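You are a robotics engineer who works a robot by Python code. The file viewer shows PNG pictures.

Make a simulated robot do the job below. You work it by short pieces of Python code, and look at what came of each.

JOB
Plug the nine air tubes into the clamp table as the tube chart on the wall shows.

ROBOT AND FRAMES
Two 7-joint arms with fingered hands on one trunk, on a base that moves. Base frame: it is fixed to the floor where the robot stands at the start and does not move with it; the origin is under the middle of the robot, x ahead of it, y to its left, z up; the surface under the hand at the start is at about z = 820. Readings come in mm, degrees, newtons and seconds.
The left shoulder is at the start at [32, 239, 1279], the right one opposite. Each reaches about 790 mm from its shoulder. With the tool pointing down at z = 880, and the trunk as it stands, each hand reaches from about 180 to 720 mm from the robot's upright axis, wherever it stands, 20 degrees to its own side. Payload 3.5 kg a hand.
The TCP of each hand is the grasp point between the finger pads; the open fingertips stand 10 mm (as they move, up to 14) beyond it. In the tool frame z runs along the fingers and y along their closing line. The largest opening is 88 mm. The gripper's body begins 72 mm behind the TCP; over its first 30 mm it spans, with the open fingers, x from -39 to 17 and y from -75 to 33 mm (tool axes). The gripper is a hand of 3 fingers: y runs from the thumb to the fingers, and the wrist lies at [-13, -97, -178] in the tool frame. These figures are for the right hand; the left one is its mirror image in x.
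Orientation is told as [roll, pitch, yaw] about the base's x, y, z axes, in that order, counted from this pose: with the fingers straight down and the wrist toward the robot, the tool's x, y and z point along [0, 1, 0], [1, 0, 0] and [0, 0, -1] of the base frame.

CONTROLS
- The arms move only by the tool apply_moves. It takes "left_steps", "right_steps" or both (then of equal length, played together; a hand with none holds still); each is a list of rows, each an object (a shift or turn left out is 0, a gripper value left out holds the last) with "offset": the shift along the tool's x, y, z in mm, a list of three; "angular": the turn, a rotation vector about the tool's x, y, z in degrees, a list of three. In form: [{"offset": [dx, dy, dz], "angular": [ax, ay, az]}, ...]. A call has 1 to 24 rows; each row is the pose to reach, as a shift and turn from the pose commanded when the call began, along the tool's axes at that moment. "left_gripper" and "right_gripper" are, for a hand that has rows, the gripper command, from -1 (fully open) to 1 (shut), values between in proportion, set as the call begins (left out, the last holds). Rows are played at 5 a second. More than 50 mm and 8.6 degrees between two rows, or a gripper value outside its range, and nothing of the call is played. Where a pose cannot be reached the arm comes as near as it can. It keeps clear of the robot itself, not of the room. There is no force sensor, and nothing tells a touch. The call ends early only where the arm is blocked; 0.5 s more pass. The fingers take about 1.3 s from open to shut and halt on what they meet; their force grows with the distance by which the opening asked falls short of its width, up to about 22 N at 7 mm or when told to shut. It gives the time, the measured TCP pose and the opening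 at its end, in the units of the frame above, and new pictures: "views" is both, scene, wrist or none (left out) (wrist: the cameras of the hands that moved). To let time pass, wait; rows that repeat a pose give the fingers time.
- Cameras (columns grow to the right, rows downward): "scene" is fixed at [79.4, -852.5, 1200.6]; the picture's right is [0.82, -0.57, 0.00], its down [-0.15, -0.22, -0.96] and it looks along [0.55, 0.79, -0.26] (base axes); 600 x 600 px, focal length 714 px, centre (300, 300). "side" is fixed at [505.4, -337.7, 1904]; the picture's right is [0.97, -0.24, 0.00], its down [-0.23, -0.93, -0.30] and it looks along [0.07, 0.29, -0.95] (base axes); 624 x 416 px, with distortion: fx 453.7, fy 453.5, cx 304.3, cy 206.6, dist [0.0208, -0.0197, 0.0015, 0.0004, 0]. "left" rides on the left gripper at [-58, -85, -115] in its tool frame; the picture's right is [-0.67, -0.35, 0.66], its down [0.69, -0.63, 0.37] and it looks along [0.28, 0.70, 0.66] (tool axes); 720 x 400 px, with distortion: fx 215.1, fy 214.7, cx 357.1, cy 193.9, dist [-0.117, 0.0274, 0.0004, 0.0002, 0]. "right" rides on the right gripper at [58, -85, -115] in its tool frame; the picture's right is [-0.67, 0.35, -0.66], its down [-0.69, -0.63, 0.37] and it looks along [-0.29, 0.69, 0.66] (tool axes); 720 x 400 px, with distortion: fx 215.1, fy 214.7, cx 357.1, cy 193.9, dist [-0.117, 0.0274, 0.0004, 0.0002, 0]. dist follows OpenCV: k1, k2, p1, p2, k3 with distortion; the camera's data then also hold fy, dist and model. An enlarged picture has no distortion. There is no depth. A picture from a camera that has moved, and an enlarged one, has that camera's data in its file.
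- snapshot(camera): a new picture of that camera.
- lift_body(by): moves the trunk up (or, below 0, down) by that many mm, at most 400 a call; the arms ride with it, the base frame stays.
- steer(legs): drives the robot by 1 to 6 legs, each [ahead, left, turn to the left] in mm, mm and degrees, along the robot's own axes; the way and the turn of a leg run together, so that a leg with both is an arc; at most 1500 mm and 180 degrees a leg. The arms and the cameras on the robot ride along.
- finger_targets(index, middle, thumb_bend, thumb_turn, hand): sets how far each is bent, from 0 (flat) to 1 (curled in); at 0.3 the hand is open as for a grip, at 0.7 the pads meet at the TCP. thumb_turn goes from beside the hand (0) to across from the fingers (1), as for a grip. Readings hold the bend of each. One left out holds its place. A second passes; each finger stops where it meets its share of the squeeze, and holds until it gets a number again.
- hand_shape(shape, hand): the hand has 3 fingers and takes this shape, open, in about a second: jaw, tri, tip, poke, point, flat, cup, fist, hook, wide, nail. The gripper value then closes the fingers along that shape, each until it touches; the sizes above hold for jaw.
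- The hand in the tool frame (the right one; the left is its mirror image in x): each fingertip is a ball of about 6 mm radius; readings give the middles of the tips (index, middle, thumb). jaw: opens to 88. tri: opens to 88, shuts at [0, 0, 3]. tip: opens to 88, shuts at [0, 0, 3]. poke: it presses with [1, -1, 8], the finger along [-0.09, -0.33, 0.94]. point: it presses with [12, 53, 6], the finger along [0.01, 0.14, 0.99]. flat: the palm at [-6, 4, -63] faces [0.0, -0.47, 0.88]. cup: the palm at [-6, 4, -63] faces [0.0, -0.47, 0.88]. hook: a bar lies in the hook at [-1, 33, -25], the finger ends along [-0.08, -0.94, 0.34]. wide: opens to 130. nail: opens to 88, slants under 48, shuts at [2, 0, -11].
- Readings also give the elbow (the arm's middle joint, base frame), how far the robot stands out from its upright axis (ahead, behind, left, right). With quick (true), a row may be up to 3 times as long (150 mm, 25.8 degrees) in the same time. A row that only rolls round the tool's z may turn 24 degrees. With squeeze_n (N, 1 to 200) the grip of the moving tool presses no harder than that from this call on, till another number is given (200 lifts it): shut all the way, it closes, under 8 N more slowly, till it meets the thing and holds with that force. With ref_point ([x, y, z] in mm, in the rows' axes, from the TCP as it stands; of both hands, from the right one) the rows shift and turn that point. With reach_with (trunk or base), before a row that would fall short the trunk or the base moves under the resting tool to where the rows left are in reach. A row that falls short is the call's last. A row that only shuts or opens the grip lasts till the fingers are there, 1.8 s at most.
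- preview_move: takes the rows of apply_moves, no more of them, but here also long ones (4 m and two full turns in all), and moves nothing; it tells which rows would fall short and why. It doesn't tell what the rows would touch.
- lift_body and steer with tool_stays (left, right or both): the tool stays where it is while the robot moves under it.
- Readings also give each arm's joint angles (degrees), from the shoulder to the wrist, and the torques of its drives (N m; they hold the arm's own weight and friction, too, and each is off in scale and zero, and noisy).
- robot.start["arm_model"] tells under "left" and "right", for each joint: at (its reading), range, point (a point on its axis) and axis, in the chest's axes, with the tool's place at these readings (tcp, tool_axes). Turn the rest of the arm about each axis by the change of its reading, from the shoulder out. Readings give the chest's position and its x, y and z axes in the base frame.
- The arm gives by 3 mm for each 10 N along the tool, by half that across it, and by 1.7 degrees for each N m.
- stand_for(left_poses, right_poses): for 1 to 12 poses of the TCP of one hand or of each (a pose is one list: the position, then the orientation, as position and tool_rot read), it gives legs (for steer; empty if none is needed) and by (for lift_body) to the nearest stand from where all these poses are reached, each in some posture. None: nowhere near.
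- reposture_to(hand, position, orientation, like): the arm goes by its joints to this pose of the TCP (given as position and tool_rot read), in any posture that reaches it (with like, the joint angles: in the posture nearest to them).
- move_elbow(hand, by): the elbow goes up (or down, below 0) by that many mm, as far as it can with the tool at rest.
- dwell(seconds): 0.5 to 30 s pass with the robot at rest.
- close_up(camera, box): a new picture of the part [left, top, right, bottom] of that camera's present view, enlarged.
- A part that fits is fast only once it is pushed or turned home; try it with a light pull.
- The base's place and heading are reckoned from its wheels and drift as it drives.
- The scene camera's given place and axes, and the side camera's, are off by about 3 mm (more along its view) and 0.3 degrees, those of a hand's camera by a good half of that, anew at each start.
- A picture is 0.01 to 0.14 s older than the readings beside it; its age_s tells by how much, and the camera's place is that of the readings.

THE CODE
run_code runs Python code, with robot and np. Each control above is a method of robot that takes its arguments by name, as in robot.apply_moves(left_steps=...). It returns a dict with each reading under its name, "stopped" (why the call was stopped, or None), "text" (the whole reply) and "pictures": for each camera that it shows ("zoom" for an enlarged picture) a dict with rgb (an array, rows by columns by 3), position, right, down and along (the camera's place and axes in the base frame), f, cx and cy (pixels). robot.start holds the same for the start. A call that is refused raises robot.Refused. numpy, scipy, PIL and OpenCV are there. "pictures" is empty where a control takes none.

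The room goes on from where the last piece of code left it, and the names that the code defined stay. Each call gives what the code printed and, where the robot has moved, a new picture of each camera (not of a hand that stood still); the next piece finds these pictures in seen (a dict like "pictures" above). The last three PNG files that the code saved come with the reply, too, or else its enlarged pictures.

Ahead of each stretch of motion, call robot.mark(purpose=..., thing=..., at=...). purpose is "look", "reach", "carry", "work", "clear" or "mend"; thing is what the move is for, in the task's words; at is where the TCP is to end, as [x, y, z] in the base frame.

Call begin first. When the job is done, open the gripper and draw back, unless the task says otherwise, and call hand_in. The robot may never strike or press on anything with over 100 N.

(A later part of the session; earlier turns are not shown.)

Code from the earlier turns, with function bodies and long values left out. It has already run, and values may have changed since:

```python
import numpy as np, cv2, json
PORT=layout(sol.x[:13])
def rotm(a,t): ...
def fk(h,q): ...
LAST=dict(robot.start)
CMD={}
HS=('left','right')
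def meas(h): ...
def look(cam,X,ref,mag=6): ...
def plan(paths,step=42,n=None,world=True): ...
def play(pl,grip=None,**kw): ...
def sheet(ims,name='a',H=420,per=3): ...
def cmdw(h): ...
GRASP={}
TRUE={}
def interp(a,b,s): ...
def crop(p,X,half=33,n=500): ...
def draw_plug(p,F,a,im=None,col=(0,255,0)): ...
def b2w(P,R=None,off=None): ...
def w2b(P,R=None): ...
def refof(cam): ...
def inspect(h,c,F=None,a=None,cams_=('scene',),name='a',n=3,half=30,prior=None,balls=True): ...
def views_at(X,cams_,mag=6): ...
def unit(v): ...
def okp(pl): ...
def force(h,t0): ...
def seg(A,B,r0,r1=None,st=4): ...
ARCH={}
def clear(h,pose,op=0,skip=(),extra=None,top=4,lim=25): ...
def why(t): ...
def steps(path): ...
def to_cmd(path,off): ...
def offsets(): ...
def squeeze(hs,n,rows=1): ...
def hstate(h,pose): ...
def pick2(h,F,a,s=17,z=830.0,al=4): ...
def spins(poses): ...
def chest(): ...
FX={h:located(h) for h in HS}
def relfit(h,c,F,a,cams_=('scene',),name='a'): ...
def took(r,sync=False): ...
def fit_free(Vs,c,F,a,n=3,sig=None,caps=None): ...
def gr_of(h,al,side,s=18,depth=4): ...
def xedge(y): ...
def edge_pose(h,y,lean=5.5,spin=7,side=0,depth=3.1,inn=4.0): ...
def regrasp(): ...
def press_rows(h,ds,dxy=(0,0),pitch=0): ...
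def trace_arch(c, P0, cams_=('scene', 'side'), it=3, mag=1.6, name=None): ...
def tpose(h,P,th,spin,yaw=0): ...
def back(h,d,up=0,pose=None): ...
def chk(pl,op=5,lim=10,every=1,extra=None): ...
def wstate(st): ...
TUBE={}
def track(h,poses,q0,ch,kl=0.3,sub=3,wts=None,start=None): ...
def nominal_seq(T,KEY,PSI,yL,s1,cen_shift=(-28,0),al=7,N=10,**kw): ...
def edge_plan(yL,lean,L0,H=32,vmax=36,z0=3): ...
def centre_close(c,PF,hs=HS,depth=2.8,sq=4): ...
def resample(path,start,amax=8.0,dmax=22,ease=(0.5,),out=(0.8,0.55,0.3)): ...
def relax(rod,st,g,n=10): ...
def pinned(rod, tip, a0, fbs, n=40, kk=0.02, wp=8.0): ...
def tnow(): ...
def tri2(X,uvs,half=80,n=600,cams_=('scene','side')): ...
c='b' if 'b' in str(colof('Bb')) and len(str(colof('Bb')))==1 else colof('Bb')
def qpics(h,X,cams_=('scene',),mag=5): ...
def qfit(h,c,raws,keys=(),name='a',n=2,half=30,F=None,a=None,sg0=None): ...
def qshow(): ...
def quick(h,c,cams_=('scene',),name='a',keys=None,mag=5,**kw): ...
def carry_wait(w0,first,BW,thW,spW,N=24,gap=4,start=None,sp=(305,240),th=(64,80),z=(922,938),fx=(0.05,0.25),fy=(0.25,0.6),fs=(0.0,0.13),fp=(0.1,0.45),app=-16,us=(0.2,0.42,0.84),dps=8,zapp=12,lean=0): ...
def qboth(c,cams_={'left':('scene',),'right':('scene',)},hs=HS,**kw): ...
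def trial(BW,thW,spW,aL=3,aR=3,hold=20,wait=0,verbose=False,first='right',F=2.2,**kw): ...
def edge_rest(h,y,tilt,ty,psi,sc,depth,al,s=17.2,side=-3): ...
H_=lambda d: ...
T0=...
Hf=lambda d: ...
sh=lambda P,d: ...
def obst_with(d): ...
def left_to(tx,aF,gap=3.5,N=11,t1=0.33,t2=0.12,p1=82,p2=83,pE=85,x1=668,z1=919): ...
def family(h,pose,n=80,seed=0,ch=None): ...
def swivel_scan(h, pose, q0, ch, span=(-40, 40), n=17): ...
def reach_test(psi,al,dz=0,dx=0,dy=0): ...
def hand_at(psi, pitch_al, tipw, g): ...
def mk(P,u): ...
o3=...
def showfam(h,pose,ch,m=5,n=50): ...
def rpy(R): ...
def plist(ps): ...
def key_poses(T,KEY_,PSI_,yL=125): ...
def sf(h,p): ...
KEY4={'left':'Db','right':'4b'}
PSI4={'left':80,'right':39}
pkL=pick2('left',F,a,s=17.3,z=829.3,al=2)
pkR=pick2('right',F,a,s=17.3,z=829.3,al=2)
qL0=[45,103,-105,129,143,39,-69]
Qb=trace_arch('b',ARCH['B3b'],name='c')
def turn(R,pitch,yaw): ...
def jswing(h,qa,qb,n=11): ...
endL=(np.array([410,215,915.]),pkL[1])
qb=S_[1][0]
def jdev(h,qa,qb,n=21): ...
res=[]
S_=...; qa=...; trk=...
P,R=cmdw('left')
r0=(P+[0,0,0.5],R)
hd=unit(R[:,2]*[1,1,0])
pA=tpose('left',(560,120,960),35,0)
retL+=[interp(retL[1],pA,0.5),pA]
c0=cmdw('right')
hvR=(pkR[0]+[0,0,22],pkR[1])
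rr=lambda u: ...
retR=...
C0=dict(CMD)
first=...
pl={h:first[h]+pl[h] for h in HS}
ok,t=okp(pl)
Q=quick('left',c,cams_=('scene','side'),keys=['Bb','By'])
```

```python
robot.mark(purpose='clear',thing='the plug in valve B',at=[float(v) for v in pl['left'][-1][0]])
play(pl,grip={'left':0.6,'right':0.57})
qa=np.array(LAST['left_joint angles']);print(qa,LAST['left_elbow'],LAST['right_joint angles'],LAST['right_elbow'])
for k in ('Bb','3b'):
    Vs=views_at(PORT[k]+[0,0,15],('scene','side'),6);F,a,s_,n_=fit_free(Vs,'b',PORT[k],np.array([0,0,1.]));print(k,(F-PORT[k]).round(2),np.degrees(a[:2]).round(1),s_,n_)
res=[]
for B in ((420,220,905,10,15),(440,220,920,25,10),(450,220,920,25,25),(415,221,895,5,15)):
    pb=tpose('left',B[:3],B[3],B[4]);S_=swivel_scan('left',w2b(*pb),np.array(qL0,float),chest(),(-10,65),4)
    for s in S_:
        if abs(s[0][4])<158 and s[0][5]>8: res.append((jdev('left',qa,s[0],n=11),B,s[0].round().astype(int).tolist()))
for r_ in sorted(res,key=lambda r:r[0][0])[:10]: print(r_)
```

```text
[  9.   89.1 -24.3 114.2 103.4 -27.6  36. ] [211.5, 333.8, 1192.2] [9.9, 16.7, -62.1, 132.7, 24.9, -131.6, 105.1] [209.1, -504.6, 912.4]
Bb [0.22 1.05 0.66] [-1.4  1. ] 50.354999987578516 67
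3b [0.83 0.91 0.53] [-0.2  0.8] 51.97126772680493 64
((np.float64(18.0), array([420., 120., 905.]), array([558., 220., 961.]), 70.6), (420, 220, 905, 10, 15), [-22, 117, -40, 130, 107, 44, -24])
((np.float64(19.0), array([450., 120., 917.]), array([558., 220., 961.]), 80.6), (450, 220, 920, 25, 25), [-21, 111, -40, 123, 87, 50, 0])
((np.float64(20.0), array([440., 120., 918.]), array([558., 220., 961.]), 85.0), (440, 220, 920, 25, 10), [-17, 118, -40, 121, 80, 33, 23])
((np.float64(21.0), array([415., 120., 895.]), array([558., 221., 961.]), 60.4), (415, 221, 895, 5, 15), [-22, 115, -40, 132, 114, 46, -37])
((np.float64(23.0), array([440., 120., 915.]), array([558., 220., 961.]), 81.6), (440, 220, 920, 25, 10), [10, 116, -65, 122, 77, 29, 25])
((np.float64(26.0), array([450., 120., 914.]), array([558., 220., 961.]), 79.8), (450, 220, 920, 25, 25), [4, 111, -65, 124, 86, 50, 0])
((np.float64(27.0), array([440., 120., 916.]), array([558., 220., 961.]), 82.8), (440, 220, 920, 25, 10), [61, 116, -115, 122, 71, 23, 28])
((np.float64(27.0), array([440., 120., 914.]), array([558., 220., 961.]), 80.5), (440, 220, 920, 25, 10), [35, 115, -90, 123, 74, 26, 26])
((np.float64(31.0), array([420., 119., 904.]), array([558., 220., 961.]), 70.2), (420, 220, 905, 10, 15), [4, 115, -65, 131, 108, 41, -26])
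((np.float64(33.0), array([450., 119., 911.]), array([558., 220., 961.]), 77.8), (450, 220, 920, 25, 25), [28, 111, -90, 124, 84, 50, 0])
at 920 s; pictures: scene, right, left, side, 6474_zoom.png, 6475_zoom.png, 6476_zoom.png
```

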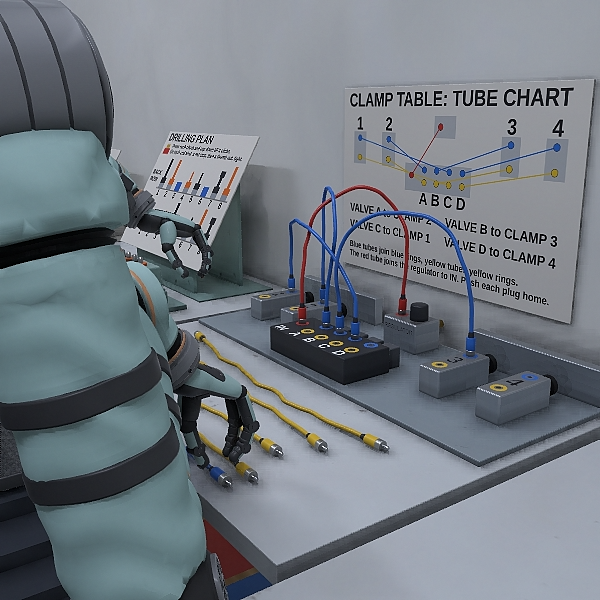

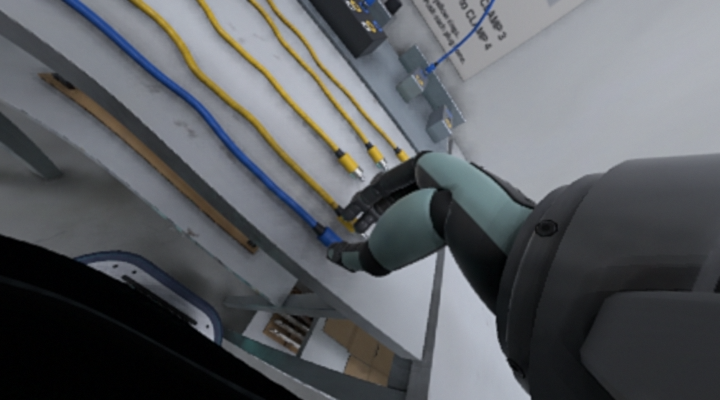

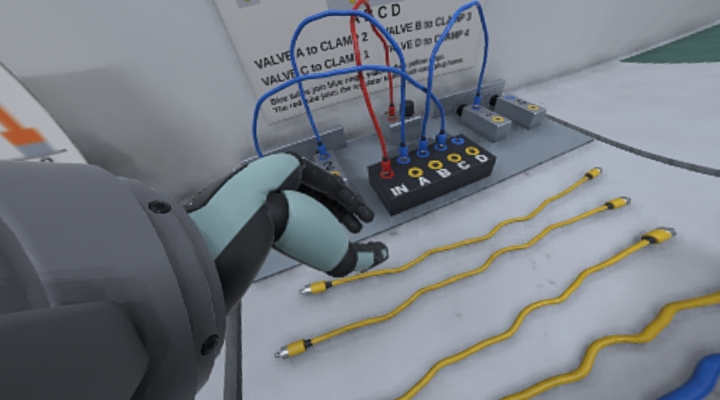

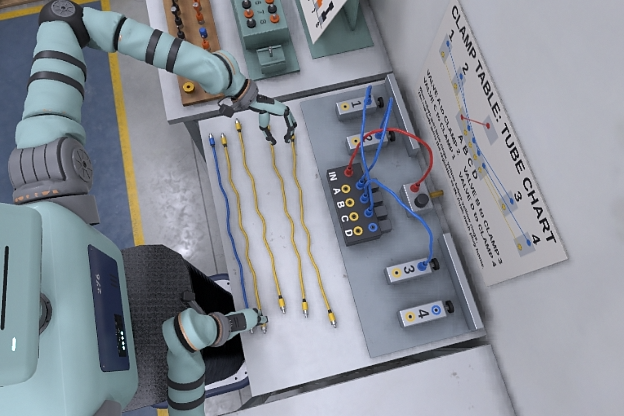

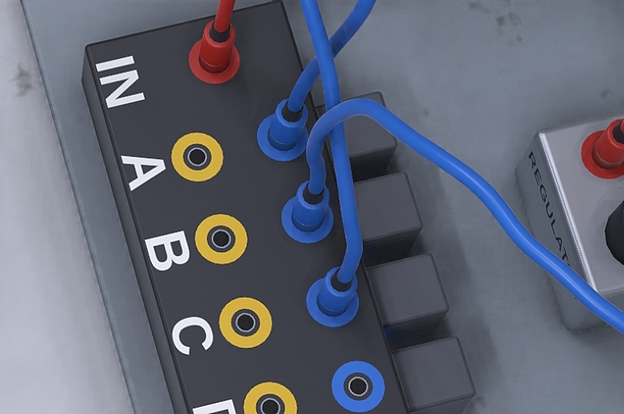

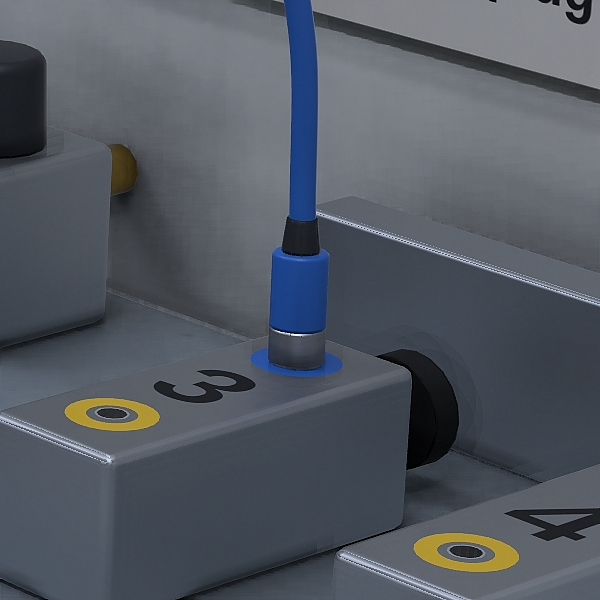

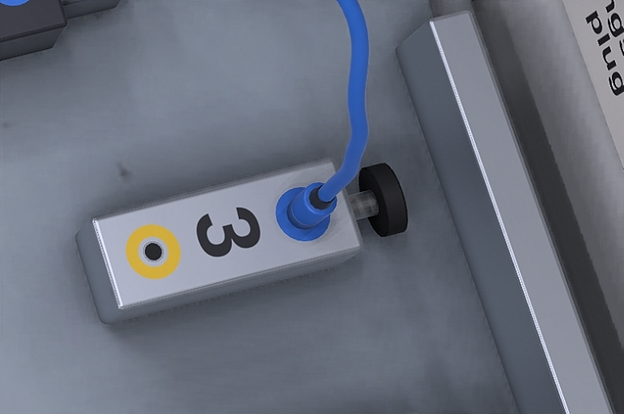

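```python
for k in ('Ab','Cb','2b'):
    Vs=views_at(PORT[k]+[0,0,15],('scene','side'),6);F,a,s_,n_=fit_free(Vs,'b',PORT[k],np.array([0,0,1.]));print(k,(F-PORT[k]).round(2),np.degrees(a[:2]).round(1),s_,n_)
ARCH['B3b']=trace_arch('b',np.vstack([ARCH['B3b'][0]-[0,0,12],ARCH['B3b'][1:]]));ARCH['C1b']=trace_arch('b',ARCH['C1b'])
pb=tpose('left',(412,221,895),4,14);S_=swivel_scan('left',w2b(*pb),np.array(qL0,float),chest(),(30,45),2);print([(s[0].round().tolist(),jdev('left',qa,s[0])) for s in S_])
Pb,Rb=w2b(*pb);robot.mark(purpose='reach',thing='the left plug of the blue tube for D-4',at=[float(v) for v in Pb])
r=took(robot.reposture_to(hand='left',position=[float(v) for v in Pb],orientation=rpy(Rb),like=[float(v) for v in S_[0][0]]));CMD['left']=(Pb,Rb)
print(r['text'][:300],LAST['left_joint angles'],meas('left')[0]-Pb)
```

```text
Ab [0.61 0.83 0.1 ] [ 0.9 -0. ] 49.48060435690386 69
Cb [ 0.66  1.43 -0.03] [-0.4 -1.8] 50.047786238093735 65
2b [1.51 2.04 0.17] [-3.6 -1.8] 31.89735498479518 39
[([14.0, 114.0, -75.0, 134.0, 116.0, 43.0, -42.0], (np.float64(39.0), array([412., 111., 895.]), array([558., 221., 961.]), 60.7)), ([-1.0, 114.0, -60.0, 133.0, 117.0, 44.0, -41.0], (np.float64(33.0), array([412., 116., 895.]), array([558., 221., 961.]), 60.7))]
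time_s: 921.7
left_position: [409.3, 221.4, 895.4]
left_tool_rot: [-4.0, -14.0, 1.3]
left_opening: 19.0
left_shape: jaw
left_bend: [0.62, 0.62, 0.61, 1.0]
left_fingertips: [[-4.6, 16.2, 2.9], [8.6, 15.1, 3.3], [0.3, -15.8, 1.8]]
left_joint angles: [5.5, 114.1, -67.0, 133.8, 116.5, 43.9, -41.9]
left_ [5.5, 114.1, -67.0, 133.8, 116.5, 43.9, -41.9] [-0.62  0.66 -0.1 ]
at 922 s; pictures: scene, left, side, 6485_zoom.png, 6486_zoom.png, 6487_zoom.png
```

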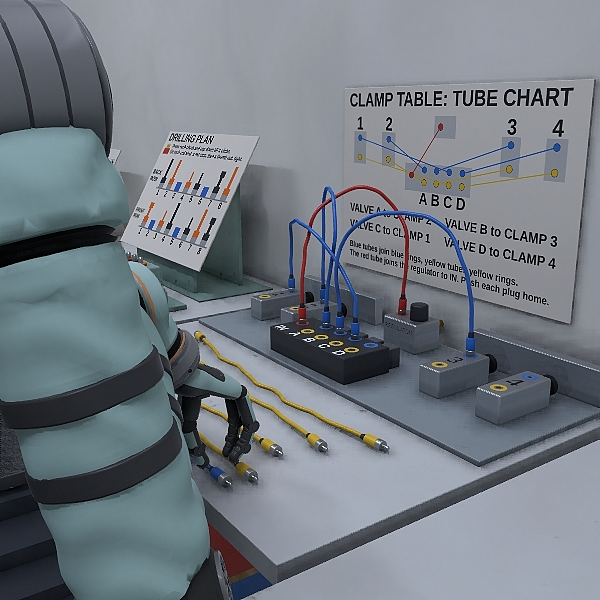

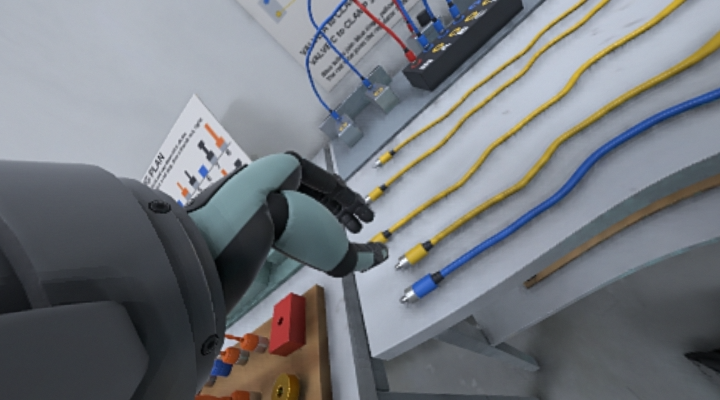

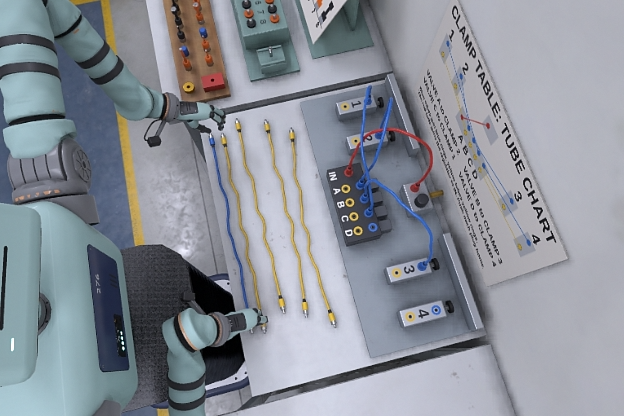

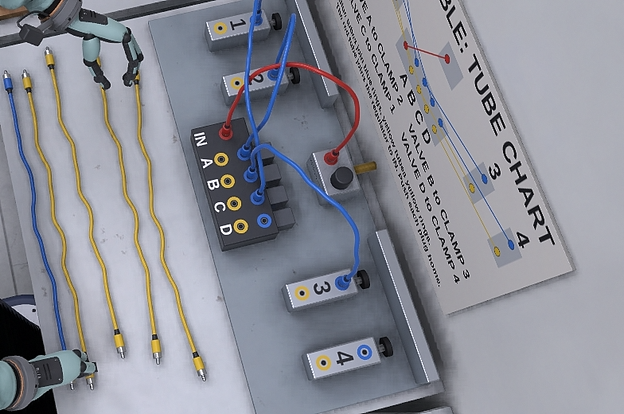

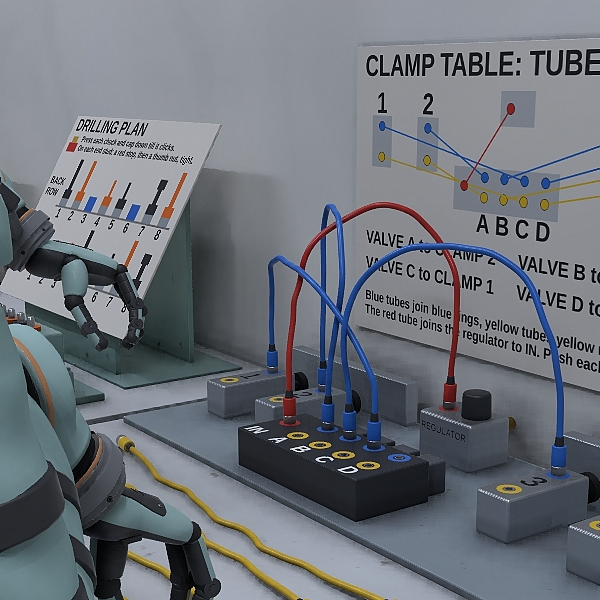

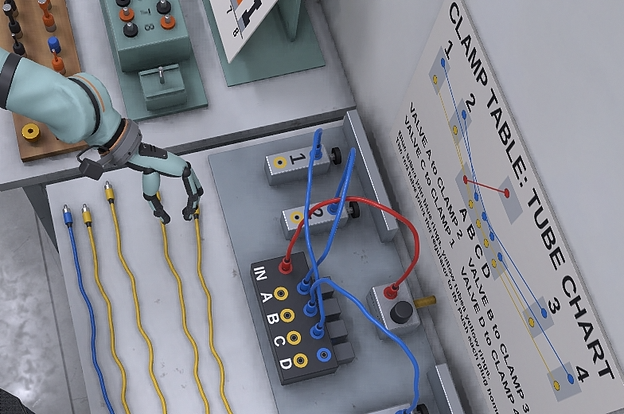

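```python
def seat_sheet(keys,name='a',cam='scene'):
    ims=[]
    for k in keys:
        p=look(cam,PORT[k]+[0,0,8],refof(cam),6)[1];q=crop(p,PORT[k]+[0,0,10],19,380);ims.append(draw_plug(q,PORT[k],np.array([0,0,1.])))
    sheet(ims,name,H=380,per=4)
seat_sheet(['IN','Ab','Bb','Cb','3b','R','1b'])
```

```text
at 922 s; pictures: a.png
```

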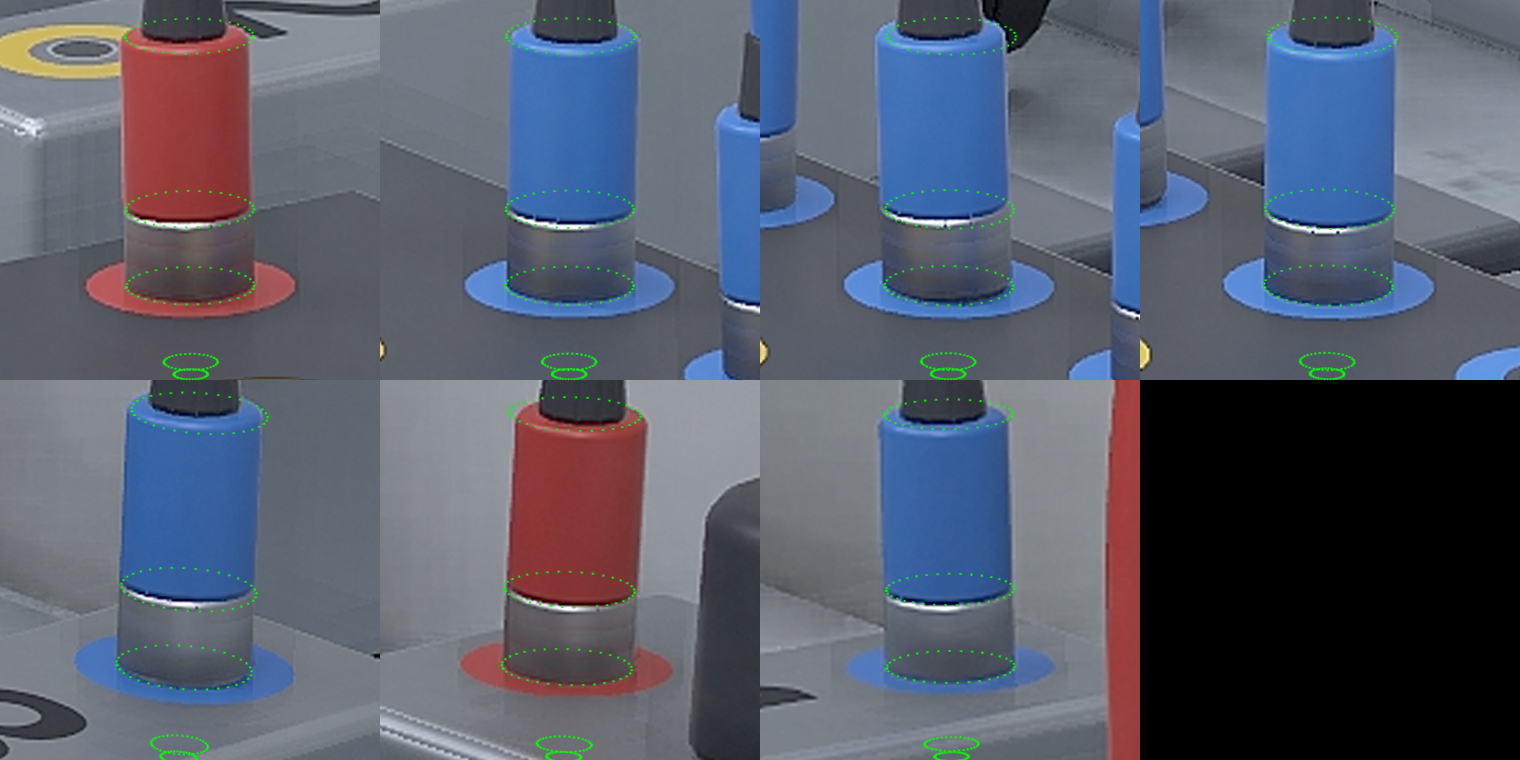

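```python
KEY=dict(KEY4);PSI=dict(PSI4);c='b';PF={}
F,a,d=relfit('right',c,*TUBE['T1']['right'],cams_=('scene',),name='b');PF['right']=(F,a);print(F,a,FX['right'][1])
F,a,d=relfit('left',c,*TUBE['T1']['left'],cams_=('side',),name='a');PF['left']=(F,a);print(F,a,FX['left'][1])
o=offsets();print(o['left'][0],o['right'][0])
def loose_obst(Ts):
    return {T+h[0]:np.vstack([seg(F,F+25*a,6.4,6.4,2),seg(F+27*a,F+90*a,3.5,3,3)]) for T in Ts for h in HS for F,a in [TUBE[T][h]]}
for h in HS:
    for dx in (0,-1,-2):
        Pg,Rg=pick2(h,PF[h][0],unit(PF[h][1]*[1,1,0]),s=17.3,z=829.3,al=2);print(h,dx,[[x for x in clear(h,(Pg+[dx,0,0],Rg),op=op,extra=loose_obst(['T2']),top=6,lim=8) if x[2][0]=='T'][:1] for op in (2,3)])
```

```text
right score 53/61 s17.5 in tool [ 0.5  1.  23.9] a [ 1.    0.02 -0.03] tcp [ 394.14 -247.83  849.91]
[ 395.19 -265.56  826.03] [ 0.  1. -0.] 1
  left score 65/90 s17.5 in tool [  4.7 -34.   63.3] a [-1.   -0.01  0.05] tcp [411.75 221.76 894.42]
[394.03 239.18 824.42] [ 0.   -1.    0.01] 6
[ 0.25 -0.76  0.58] [1.69 0.19 1.39]
left 0 [[(2.9, 'index', 'T2l')], [(2.3, 'index', 'T2l')]]
left -1 [[(3.6, 'index', 'T2l')], [(3.0, 'index', 'T2l')]]
left -2 [[(4.3, 'index', 'T2l')], [(3.6, 'index', 'T2l')]]
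right 0 [[(0.8, 'middle', 'T2r')], [(0.1, 'middle', 'T2r')]]
right -1 [[(1.6, 'middle', 'T2r')], [(0.9, 'middle', 'T2r')]]
right -2 [[(2.4, 'middle', 'T2r')], [(1.7, 'middle', 'T2r')]]
at 922 s; pictures: b.png, a.png
```

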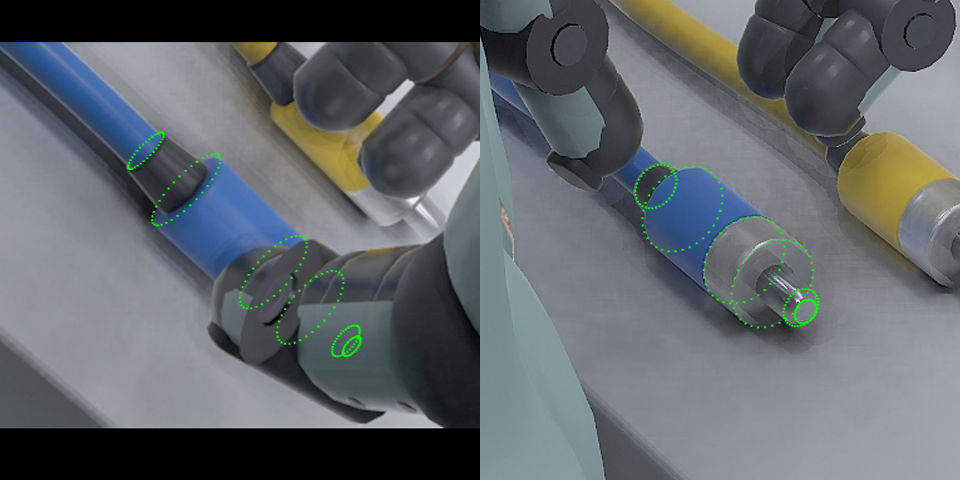

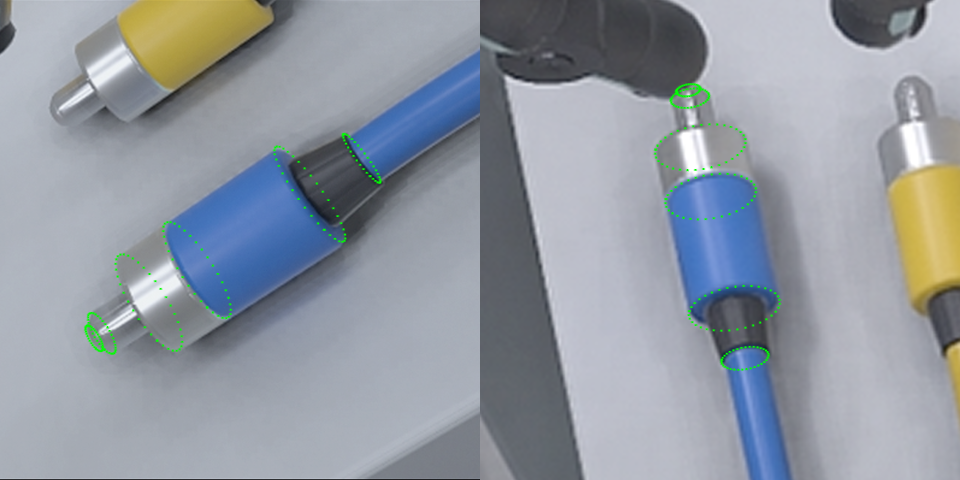

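```python
PF['left']=(np.array([394.2,238.8,825.9]),np.array([0.005,-1,0.]))
TG={};rows={}
for h,dx in zip(HS,(-0.5,-1.0)):
    Pg,Rg=pick2(h,PF[h][0],unit(PF[h][1]*[1,1,0]),s=17.3,z=829.3,al=2);Pg=Pg+[dx,0,0];TG[h]=(Pg,Rg)
    Pg=Pg+np.r_[np.clip(o[h][0][:2],-2.5,2.5)*0.7,0];P0,R0_=cmdw(h);H=P0[2]-Pg[2]
    zs=(0.1,0.3,0.53,0.73,0.87,0.96,1) if h=='left' else (0,0.03,0.15,0.38,0.65,0.88,1);ks=(0.2,0.55,0.85,1,1,1,1)
    rows[h]=[w2b(np.r_[P0[:2]+(Pg-P0)[:2]*k,Pg[2]+H*(1-u)],interp((P0,R0_),(P0,Rg),k)[1]) for u,k in zip(zs,ks)]
print(why(okp(rows)[1]),steps({h:[CMD[h]]+rows[h] for h in HS}))
for yL in (150,170,190):
  for s1 in (20,30):
    seq=nominal_seq('T1',KEY4,PSI4,yL,s1,N=8)
    for h in HS:
        up=(seq[h][3][0]+[0,0,24],seq[h][3][1]);seq[h]=seq[h][1:3]+[interp(seq[h][2],up,0.5),up]+seq[h][3:]
    print(yL,s1,[why(okp({h:rows[h][2::2]+[w2b(*p) for p in seq[h]]})[1]) for h in HS])
```

```text
ok {'left': (np.float64(16.0), np.float64(5.3)), 'right': (np.float64(5.9), np.float64(0.3))}
150 20 ['ok', 'ok']
150 30 ['ok', 'ok']
170 20 ['ok', 'ok']
170 30 ['ok', 'ok']
190 20 ['ok', 'ok']
190 30 ['ok', 'ok']
at 922 s; pictures: scene, side
```

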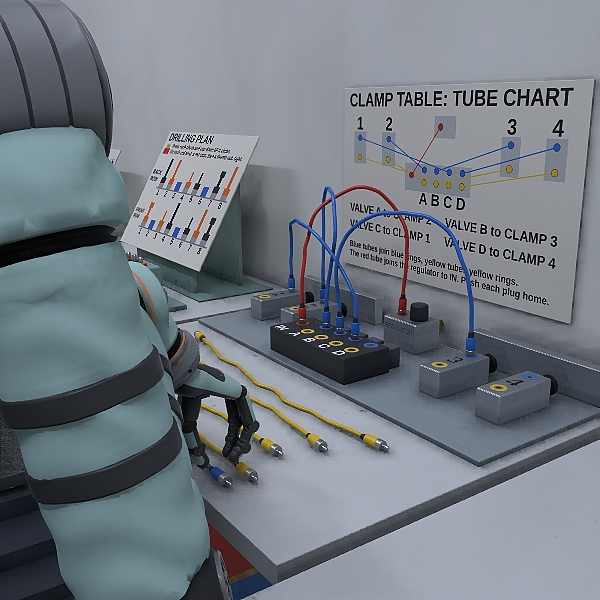

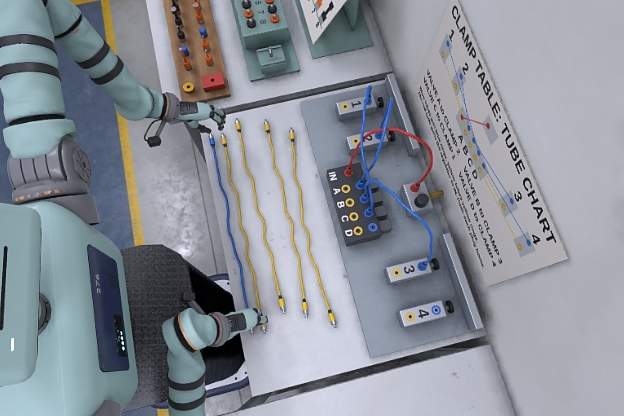

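```python
robot.mark(purpose='reach',thing='the two plugs of the blue tube for D-4',at=[float(v) for v in rows['right'][-1][0]])
play(rows,grip={'left':0.57,'right':0.59})
F,a,d=relfit('right',c,*PF['right'],cams_=('scene',),name='b');PF['right']=(F,a);print(F,LAST['right_opening'])
F,a,d=relfit('left',c,*PF['left'],cams_=('side',),name='a');print(F,LAST['left_opening'],LAST['left_joint angles'],LAST['left_position'],LAST['right_position'])
```

```text
right score 54/67 s17.5 in tool [ 1.5 -0.1  5.5] a [ 1.   -0.01 -0.04] tcp [ 395.62 -249.02  831.48]
[ 395.61 -265.22  825.85] 18.8
  left score 55/81 s17.5 in tool [0.9 1.2 5. ] a [-1.   -0.01 -0.05] tcp [392.92 220.27 830.05]
[394.16 238.89 824.85] 19.7 [14.8, 103.8, -73.5, 129.7, 150.0, 38.4, -75.7] [390.7, 220.2, 830.5] [394.9, -249.4, 832.9]
at 923 s; pictures: scene, right, left, side, b.png, a.png
```

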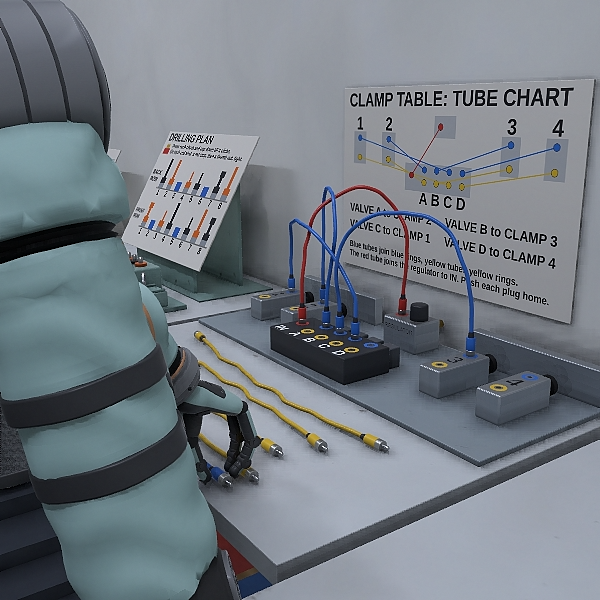

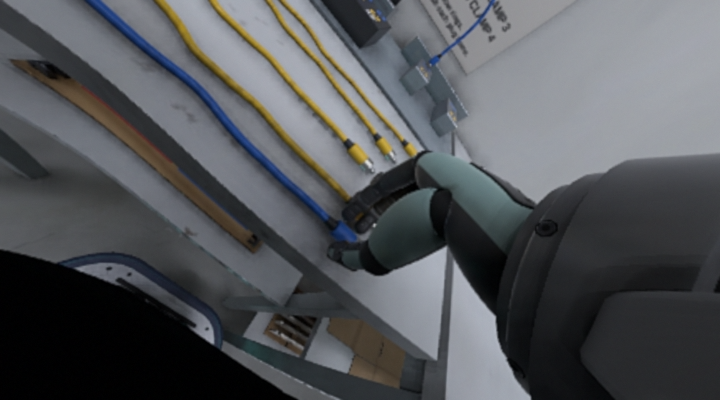

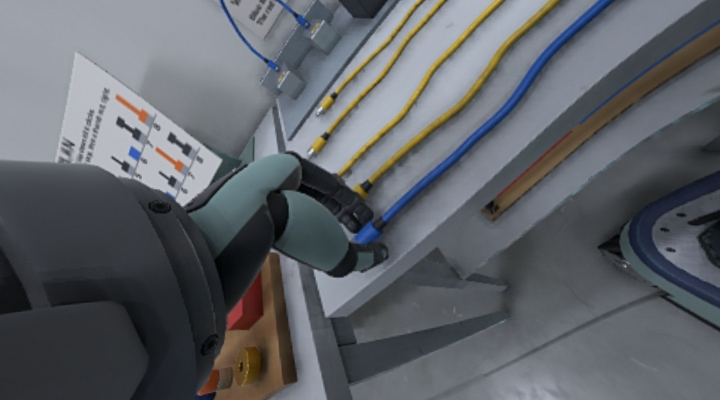

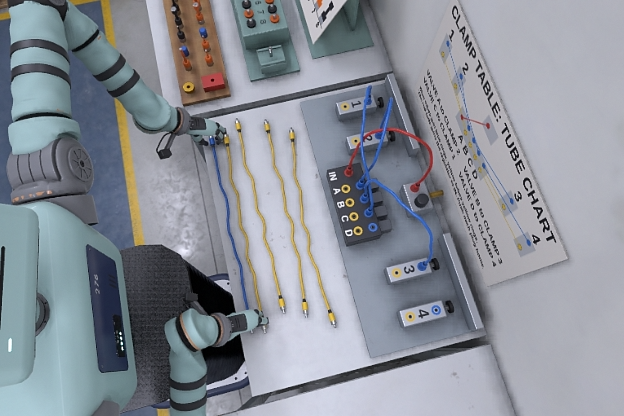

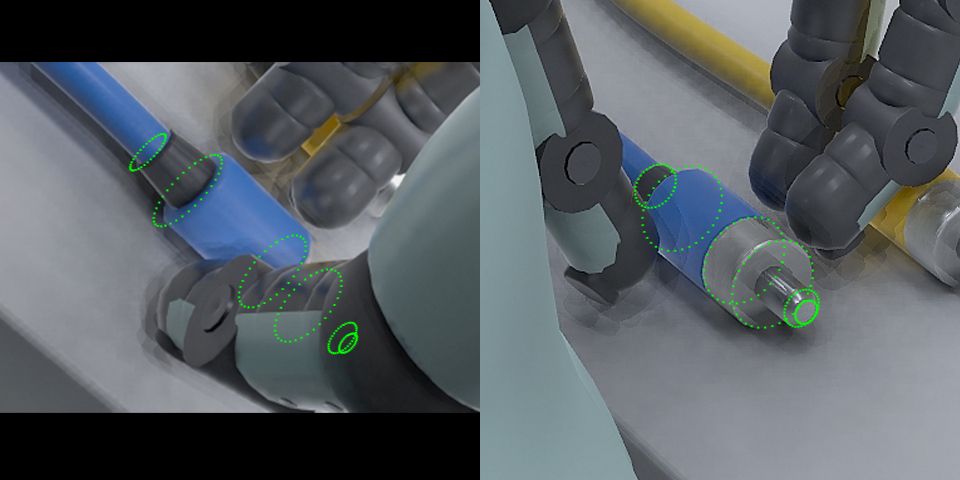

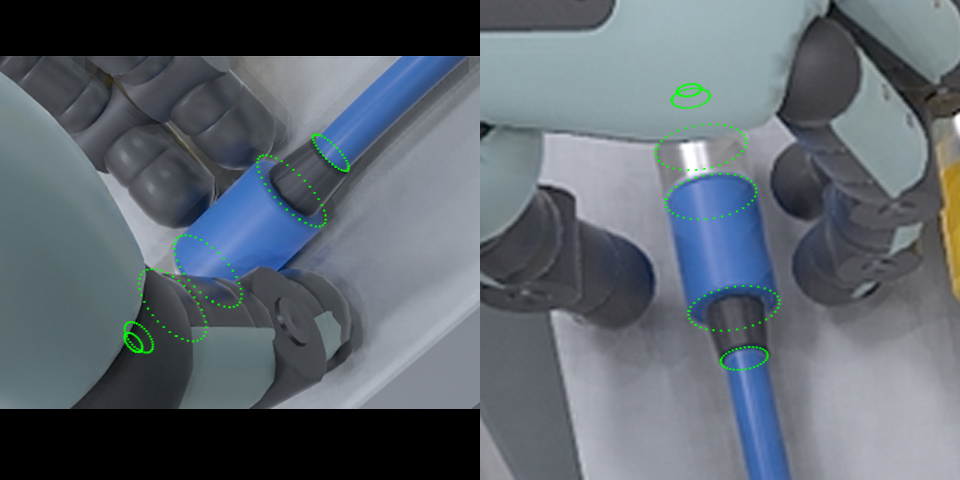

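```python
play({'left':[w2b(cmdw('left')[0]+[0.5,1.0,-0.5],cmdw('left')[1])],'right':[w2b(cmdw('right')[0]+[0,1.2,-1.6],cmdw('right')[1])]})
squeeze(HS,5)
PF['right']=inspect('right',c,*PF['right'],cams_=('scene',),name='b');PF['left']=inspect('left',c,*PF['left'],cams_=('side',),name='a')
```

```text
squeeze 5 left open 9.7 tips [[-4.4, 9.4, 2.8], [8.8, 10.6, 2.4], [-0.1, -12.2, 1.3]] pos [392.0, 221.9, 830.3] [('left_bend', [0.67, 0.67, 0.65, 1.0])] time_s: 926.3
 squeeze 5 right open 9.5 tips [[4.6, 8.7, 3.2], [-9.0, 7.9, 2.3], [-0.9, -11.9, 2.2]] pos [393.8, -247.5, 832.0] [('right_bend', [0.67, 0.7, 0.65, 1.0])] time_s: 926.3
  pnp right 0 d [0. 0. 0. 0. 0. 0.] rms None
  right score 44/48 {'right': 27, 'scene': 21} off [ 0.75 -0.74 -0.08  0.09] sd [0.3  0.46 0.33 0.19 0.17]
    F [ 392.01 -264.63  825.64] a [ 0.08  1.   -0.  ] | s at TCP 17.3 yz [-1.23  5.12] alpha 1.9 side 4.4
  pnp left 0 d [0. 0. 0. 0. 0. 0.] rms None
  left score 45/60 {'left': 28, 'side': 32} off [-0.08  0.16  0.03  0.01] sd [0.21 0.42 0.75 0.14 0.2 ]
    F [393.93 239.28 824.41] a [ 0.02 -1.    0.01] | s at TCP 17.1 yz [0.07 5.2 ] alpha 2.6 side 0.8
at 926 s; pictures: scene, right, left, side, b.png, a.png
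```

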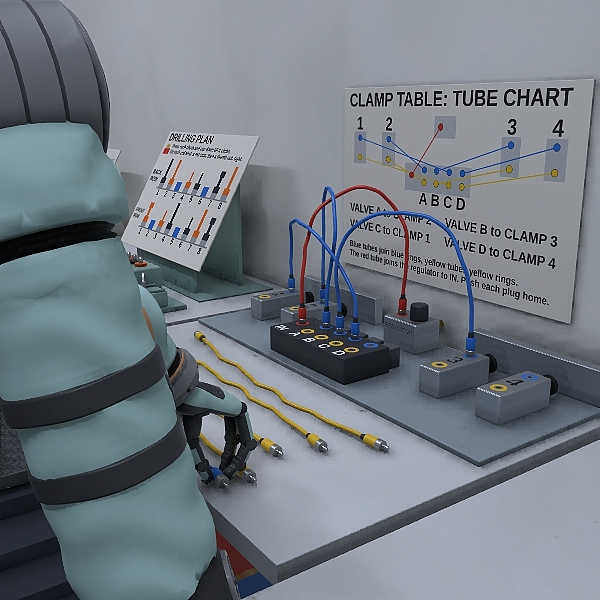

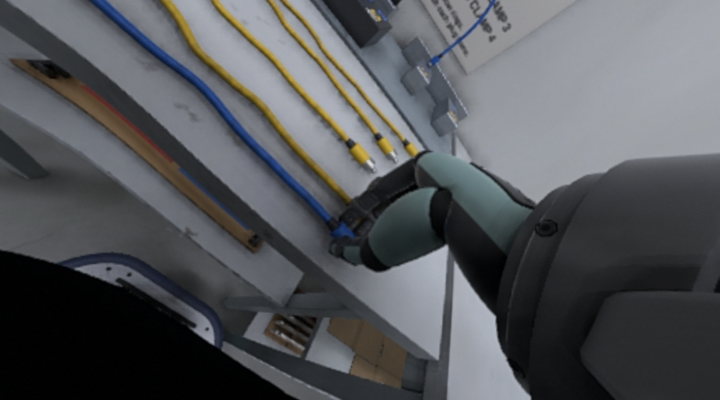

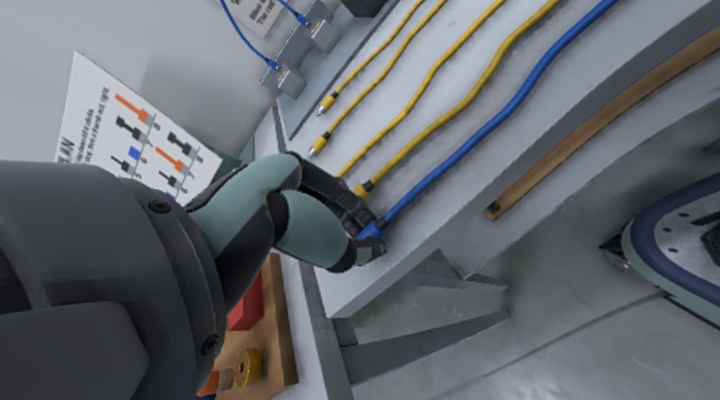

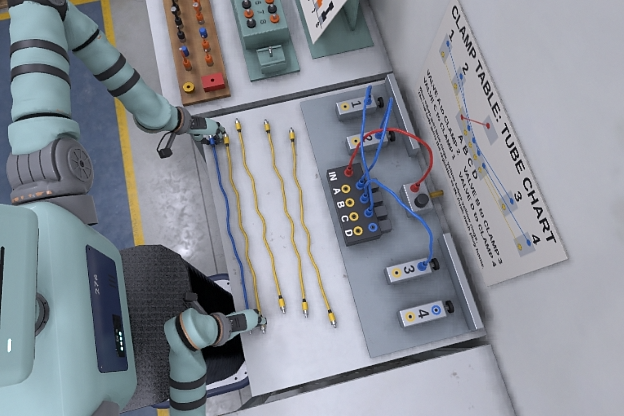

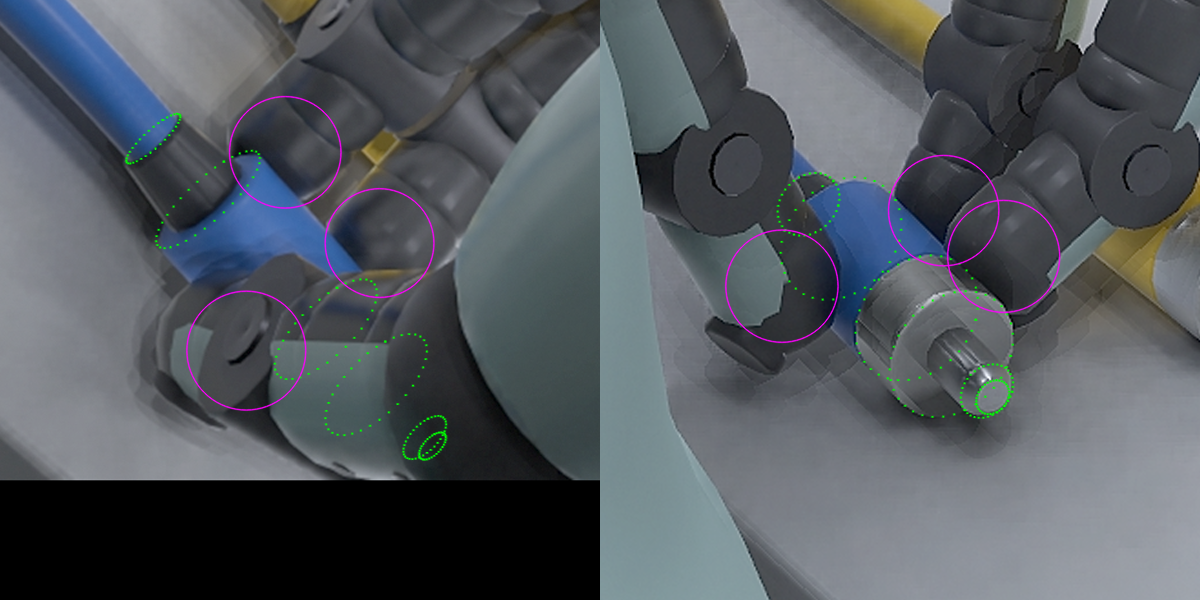

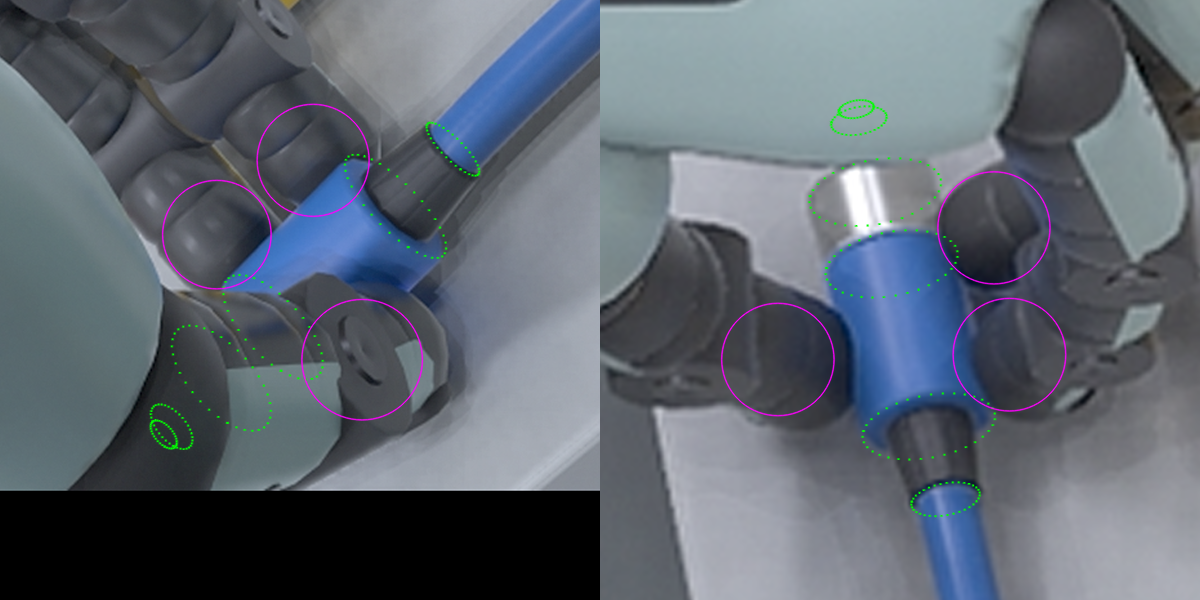

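```python
for h in HS:
    Ft,at=GRASP[h];P,R=TRUE[h];TRUE[h]=(P+[0,0,825.9-(P+R@(Ft+17*at))[2]],R)
st,w_=regrasp();L0=spins(st)[2];print(L0)
E,path=edge_plan(170,(6.5,7.5),L0,H=32,vmax=42,z0=3)
o2={h:(np.r_[o[h][0][:2]*0.6,0.8],np.eye(3)) for h in HS};plE=to_cmd(path,o2)
ok,t=okp(plE);print(len(plE['left']),why(t),steps({h:[CMD[h]]+plE[h] for h in HS}));chk(plE,op=1,lim=4,extra=loose_obst(['T2','T4','T6','T8']))
print([hstate('left',p)[0].round().tolist() for p in path['left']]);print([round(float(np.linalg.norm(hstate('left',a)[0]-hstate('right',b)[0])),1) for a,b in zip(path['left'],path['right'])])
```

```text
436.0392105029962
12 ok {'left': (np.float64(36.3), np.float64(1.5)), 'right': (np.float64(36.1), np.float64(2.2))}
  left [(11, (2.7, 'index', 'plate'))]
  right [(11, (2.8, 'index', 'plate'))]
[[395.0, 205.0, 834.0], [397.0, 204.0, 847.0], [415.0, 200.0, 858.0], [451.0, 193.0, 859.0], [487.0, 186.0, 859.0], [522.0, 178.0, 859.0], [558.0, 171.0, 859.0], [594.0, 164.0, 859.0], [629.0, 157.0, 858.0], [645.0, 153.0, 853.0], [647.0, 153.0, 842.0], [647.0, 153.0, 833.0]]
[435.4, 434.8, 434.8, 434.8, 434.8, 434.8, 434.8, 434.8, 434.8, 434.8, 434.8, 435.2]
at 926 s; pictures: scene, side
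```

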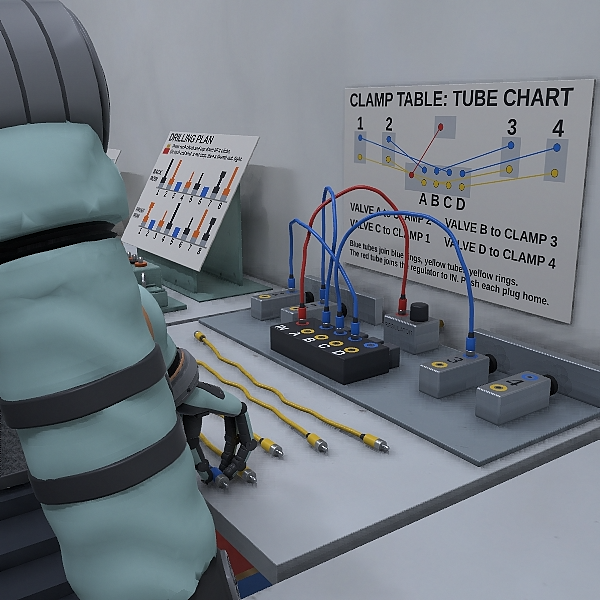

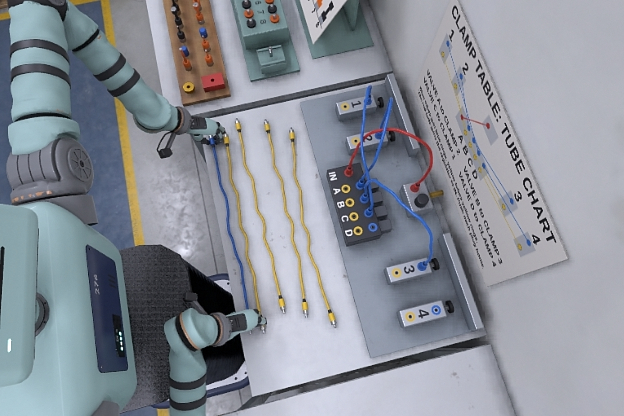

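```python
for h in HS:
    for i in (-3,-2,-1): plE[h][i]=(plE[h][i][0]+[1.5,0,0],plE[h][i][1])
robot.mark(purpose='carry',thing='the blue tube for D-4',at=[float(v) for v in plE['right'][-1][0]])
play(plE,squeeze_n=4)
for h in HS: GRASP[h]=(GRASP[h][0]+[0,0,0.8],GRASP[h][1])
Q=qboth(c);qshow()
for h in HS: print(h,Q[h]['F'].round(1),Q[h]['a'].round(2),'edge',round(Q[h]['F'][0]+17*Q[h]['a'][0]-xedge(Q[h]['F'][1]),1),LAST[h+'_joint angles'])
```

```text
left score 28/29 rings 0 {'left': 29, 'scene': 0} off [-0. -0.  0.  0.] sd [1.15 1.12 1.11 1.2  1.07]
    s 16.3 yz [-1.   5.3] alpha 4.5 side 1.1 | tip [-76.4  305.65 -33.01] tilt [  0.8 -57.3] open 7.2 t 929.8
  right score 27/28 rings 0 {'right': 28, 'scene': 0} off [ 0. -0.  0.  0.] sd [1.24 1.18 1.12 1.09 0.9 ]
    s 17.1 yz [-0.4  5.5] alpha 9.0 side 0.4 | tip [-158.16   -0.29  -32.72] tilt [-3.3 57.2] open 9.4 t 929.8
left [648.3 186.6 834.2] [ 0.01 -1.   -0.03] edge 5.2 [89.0, 66.3, -135.6, 100.2, 161.3, 43.8, -58.6]
right [ 647.1 -317.   834.9] [-0.06  1.    0.02] edge 4.7 [40.3, 28.7, -55.5, 99.2, 25.7, -91.6, 90.0]
at 930 s; pictures: scene, right, left, side, a.png, b.png
```

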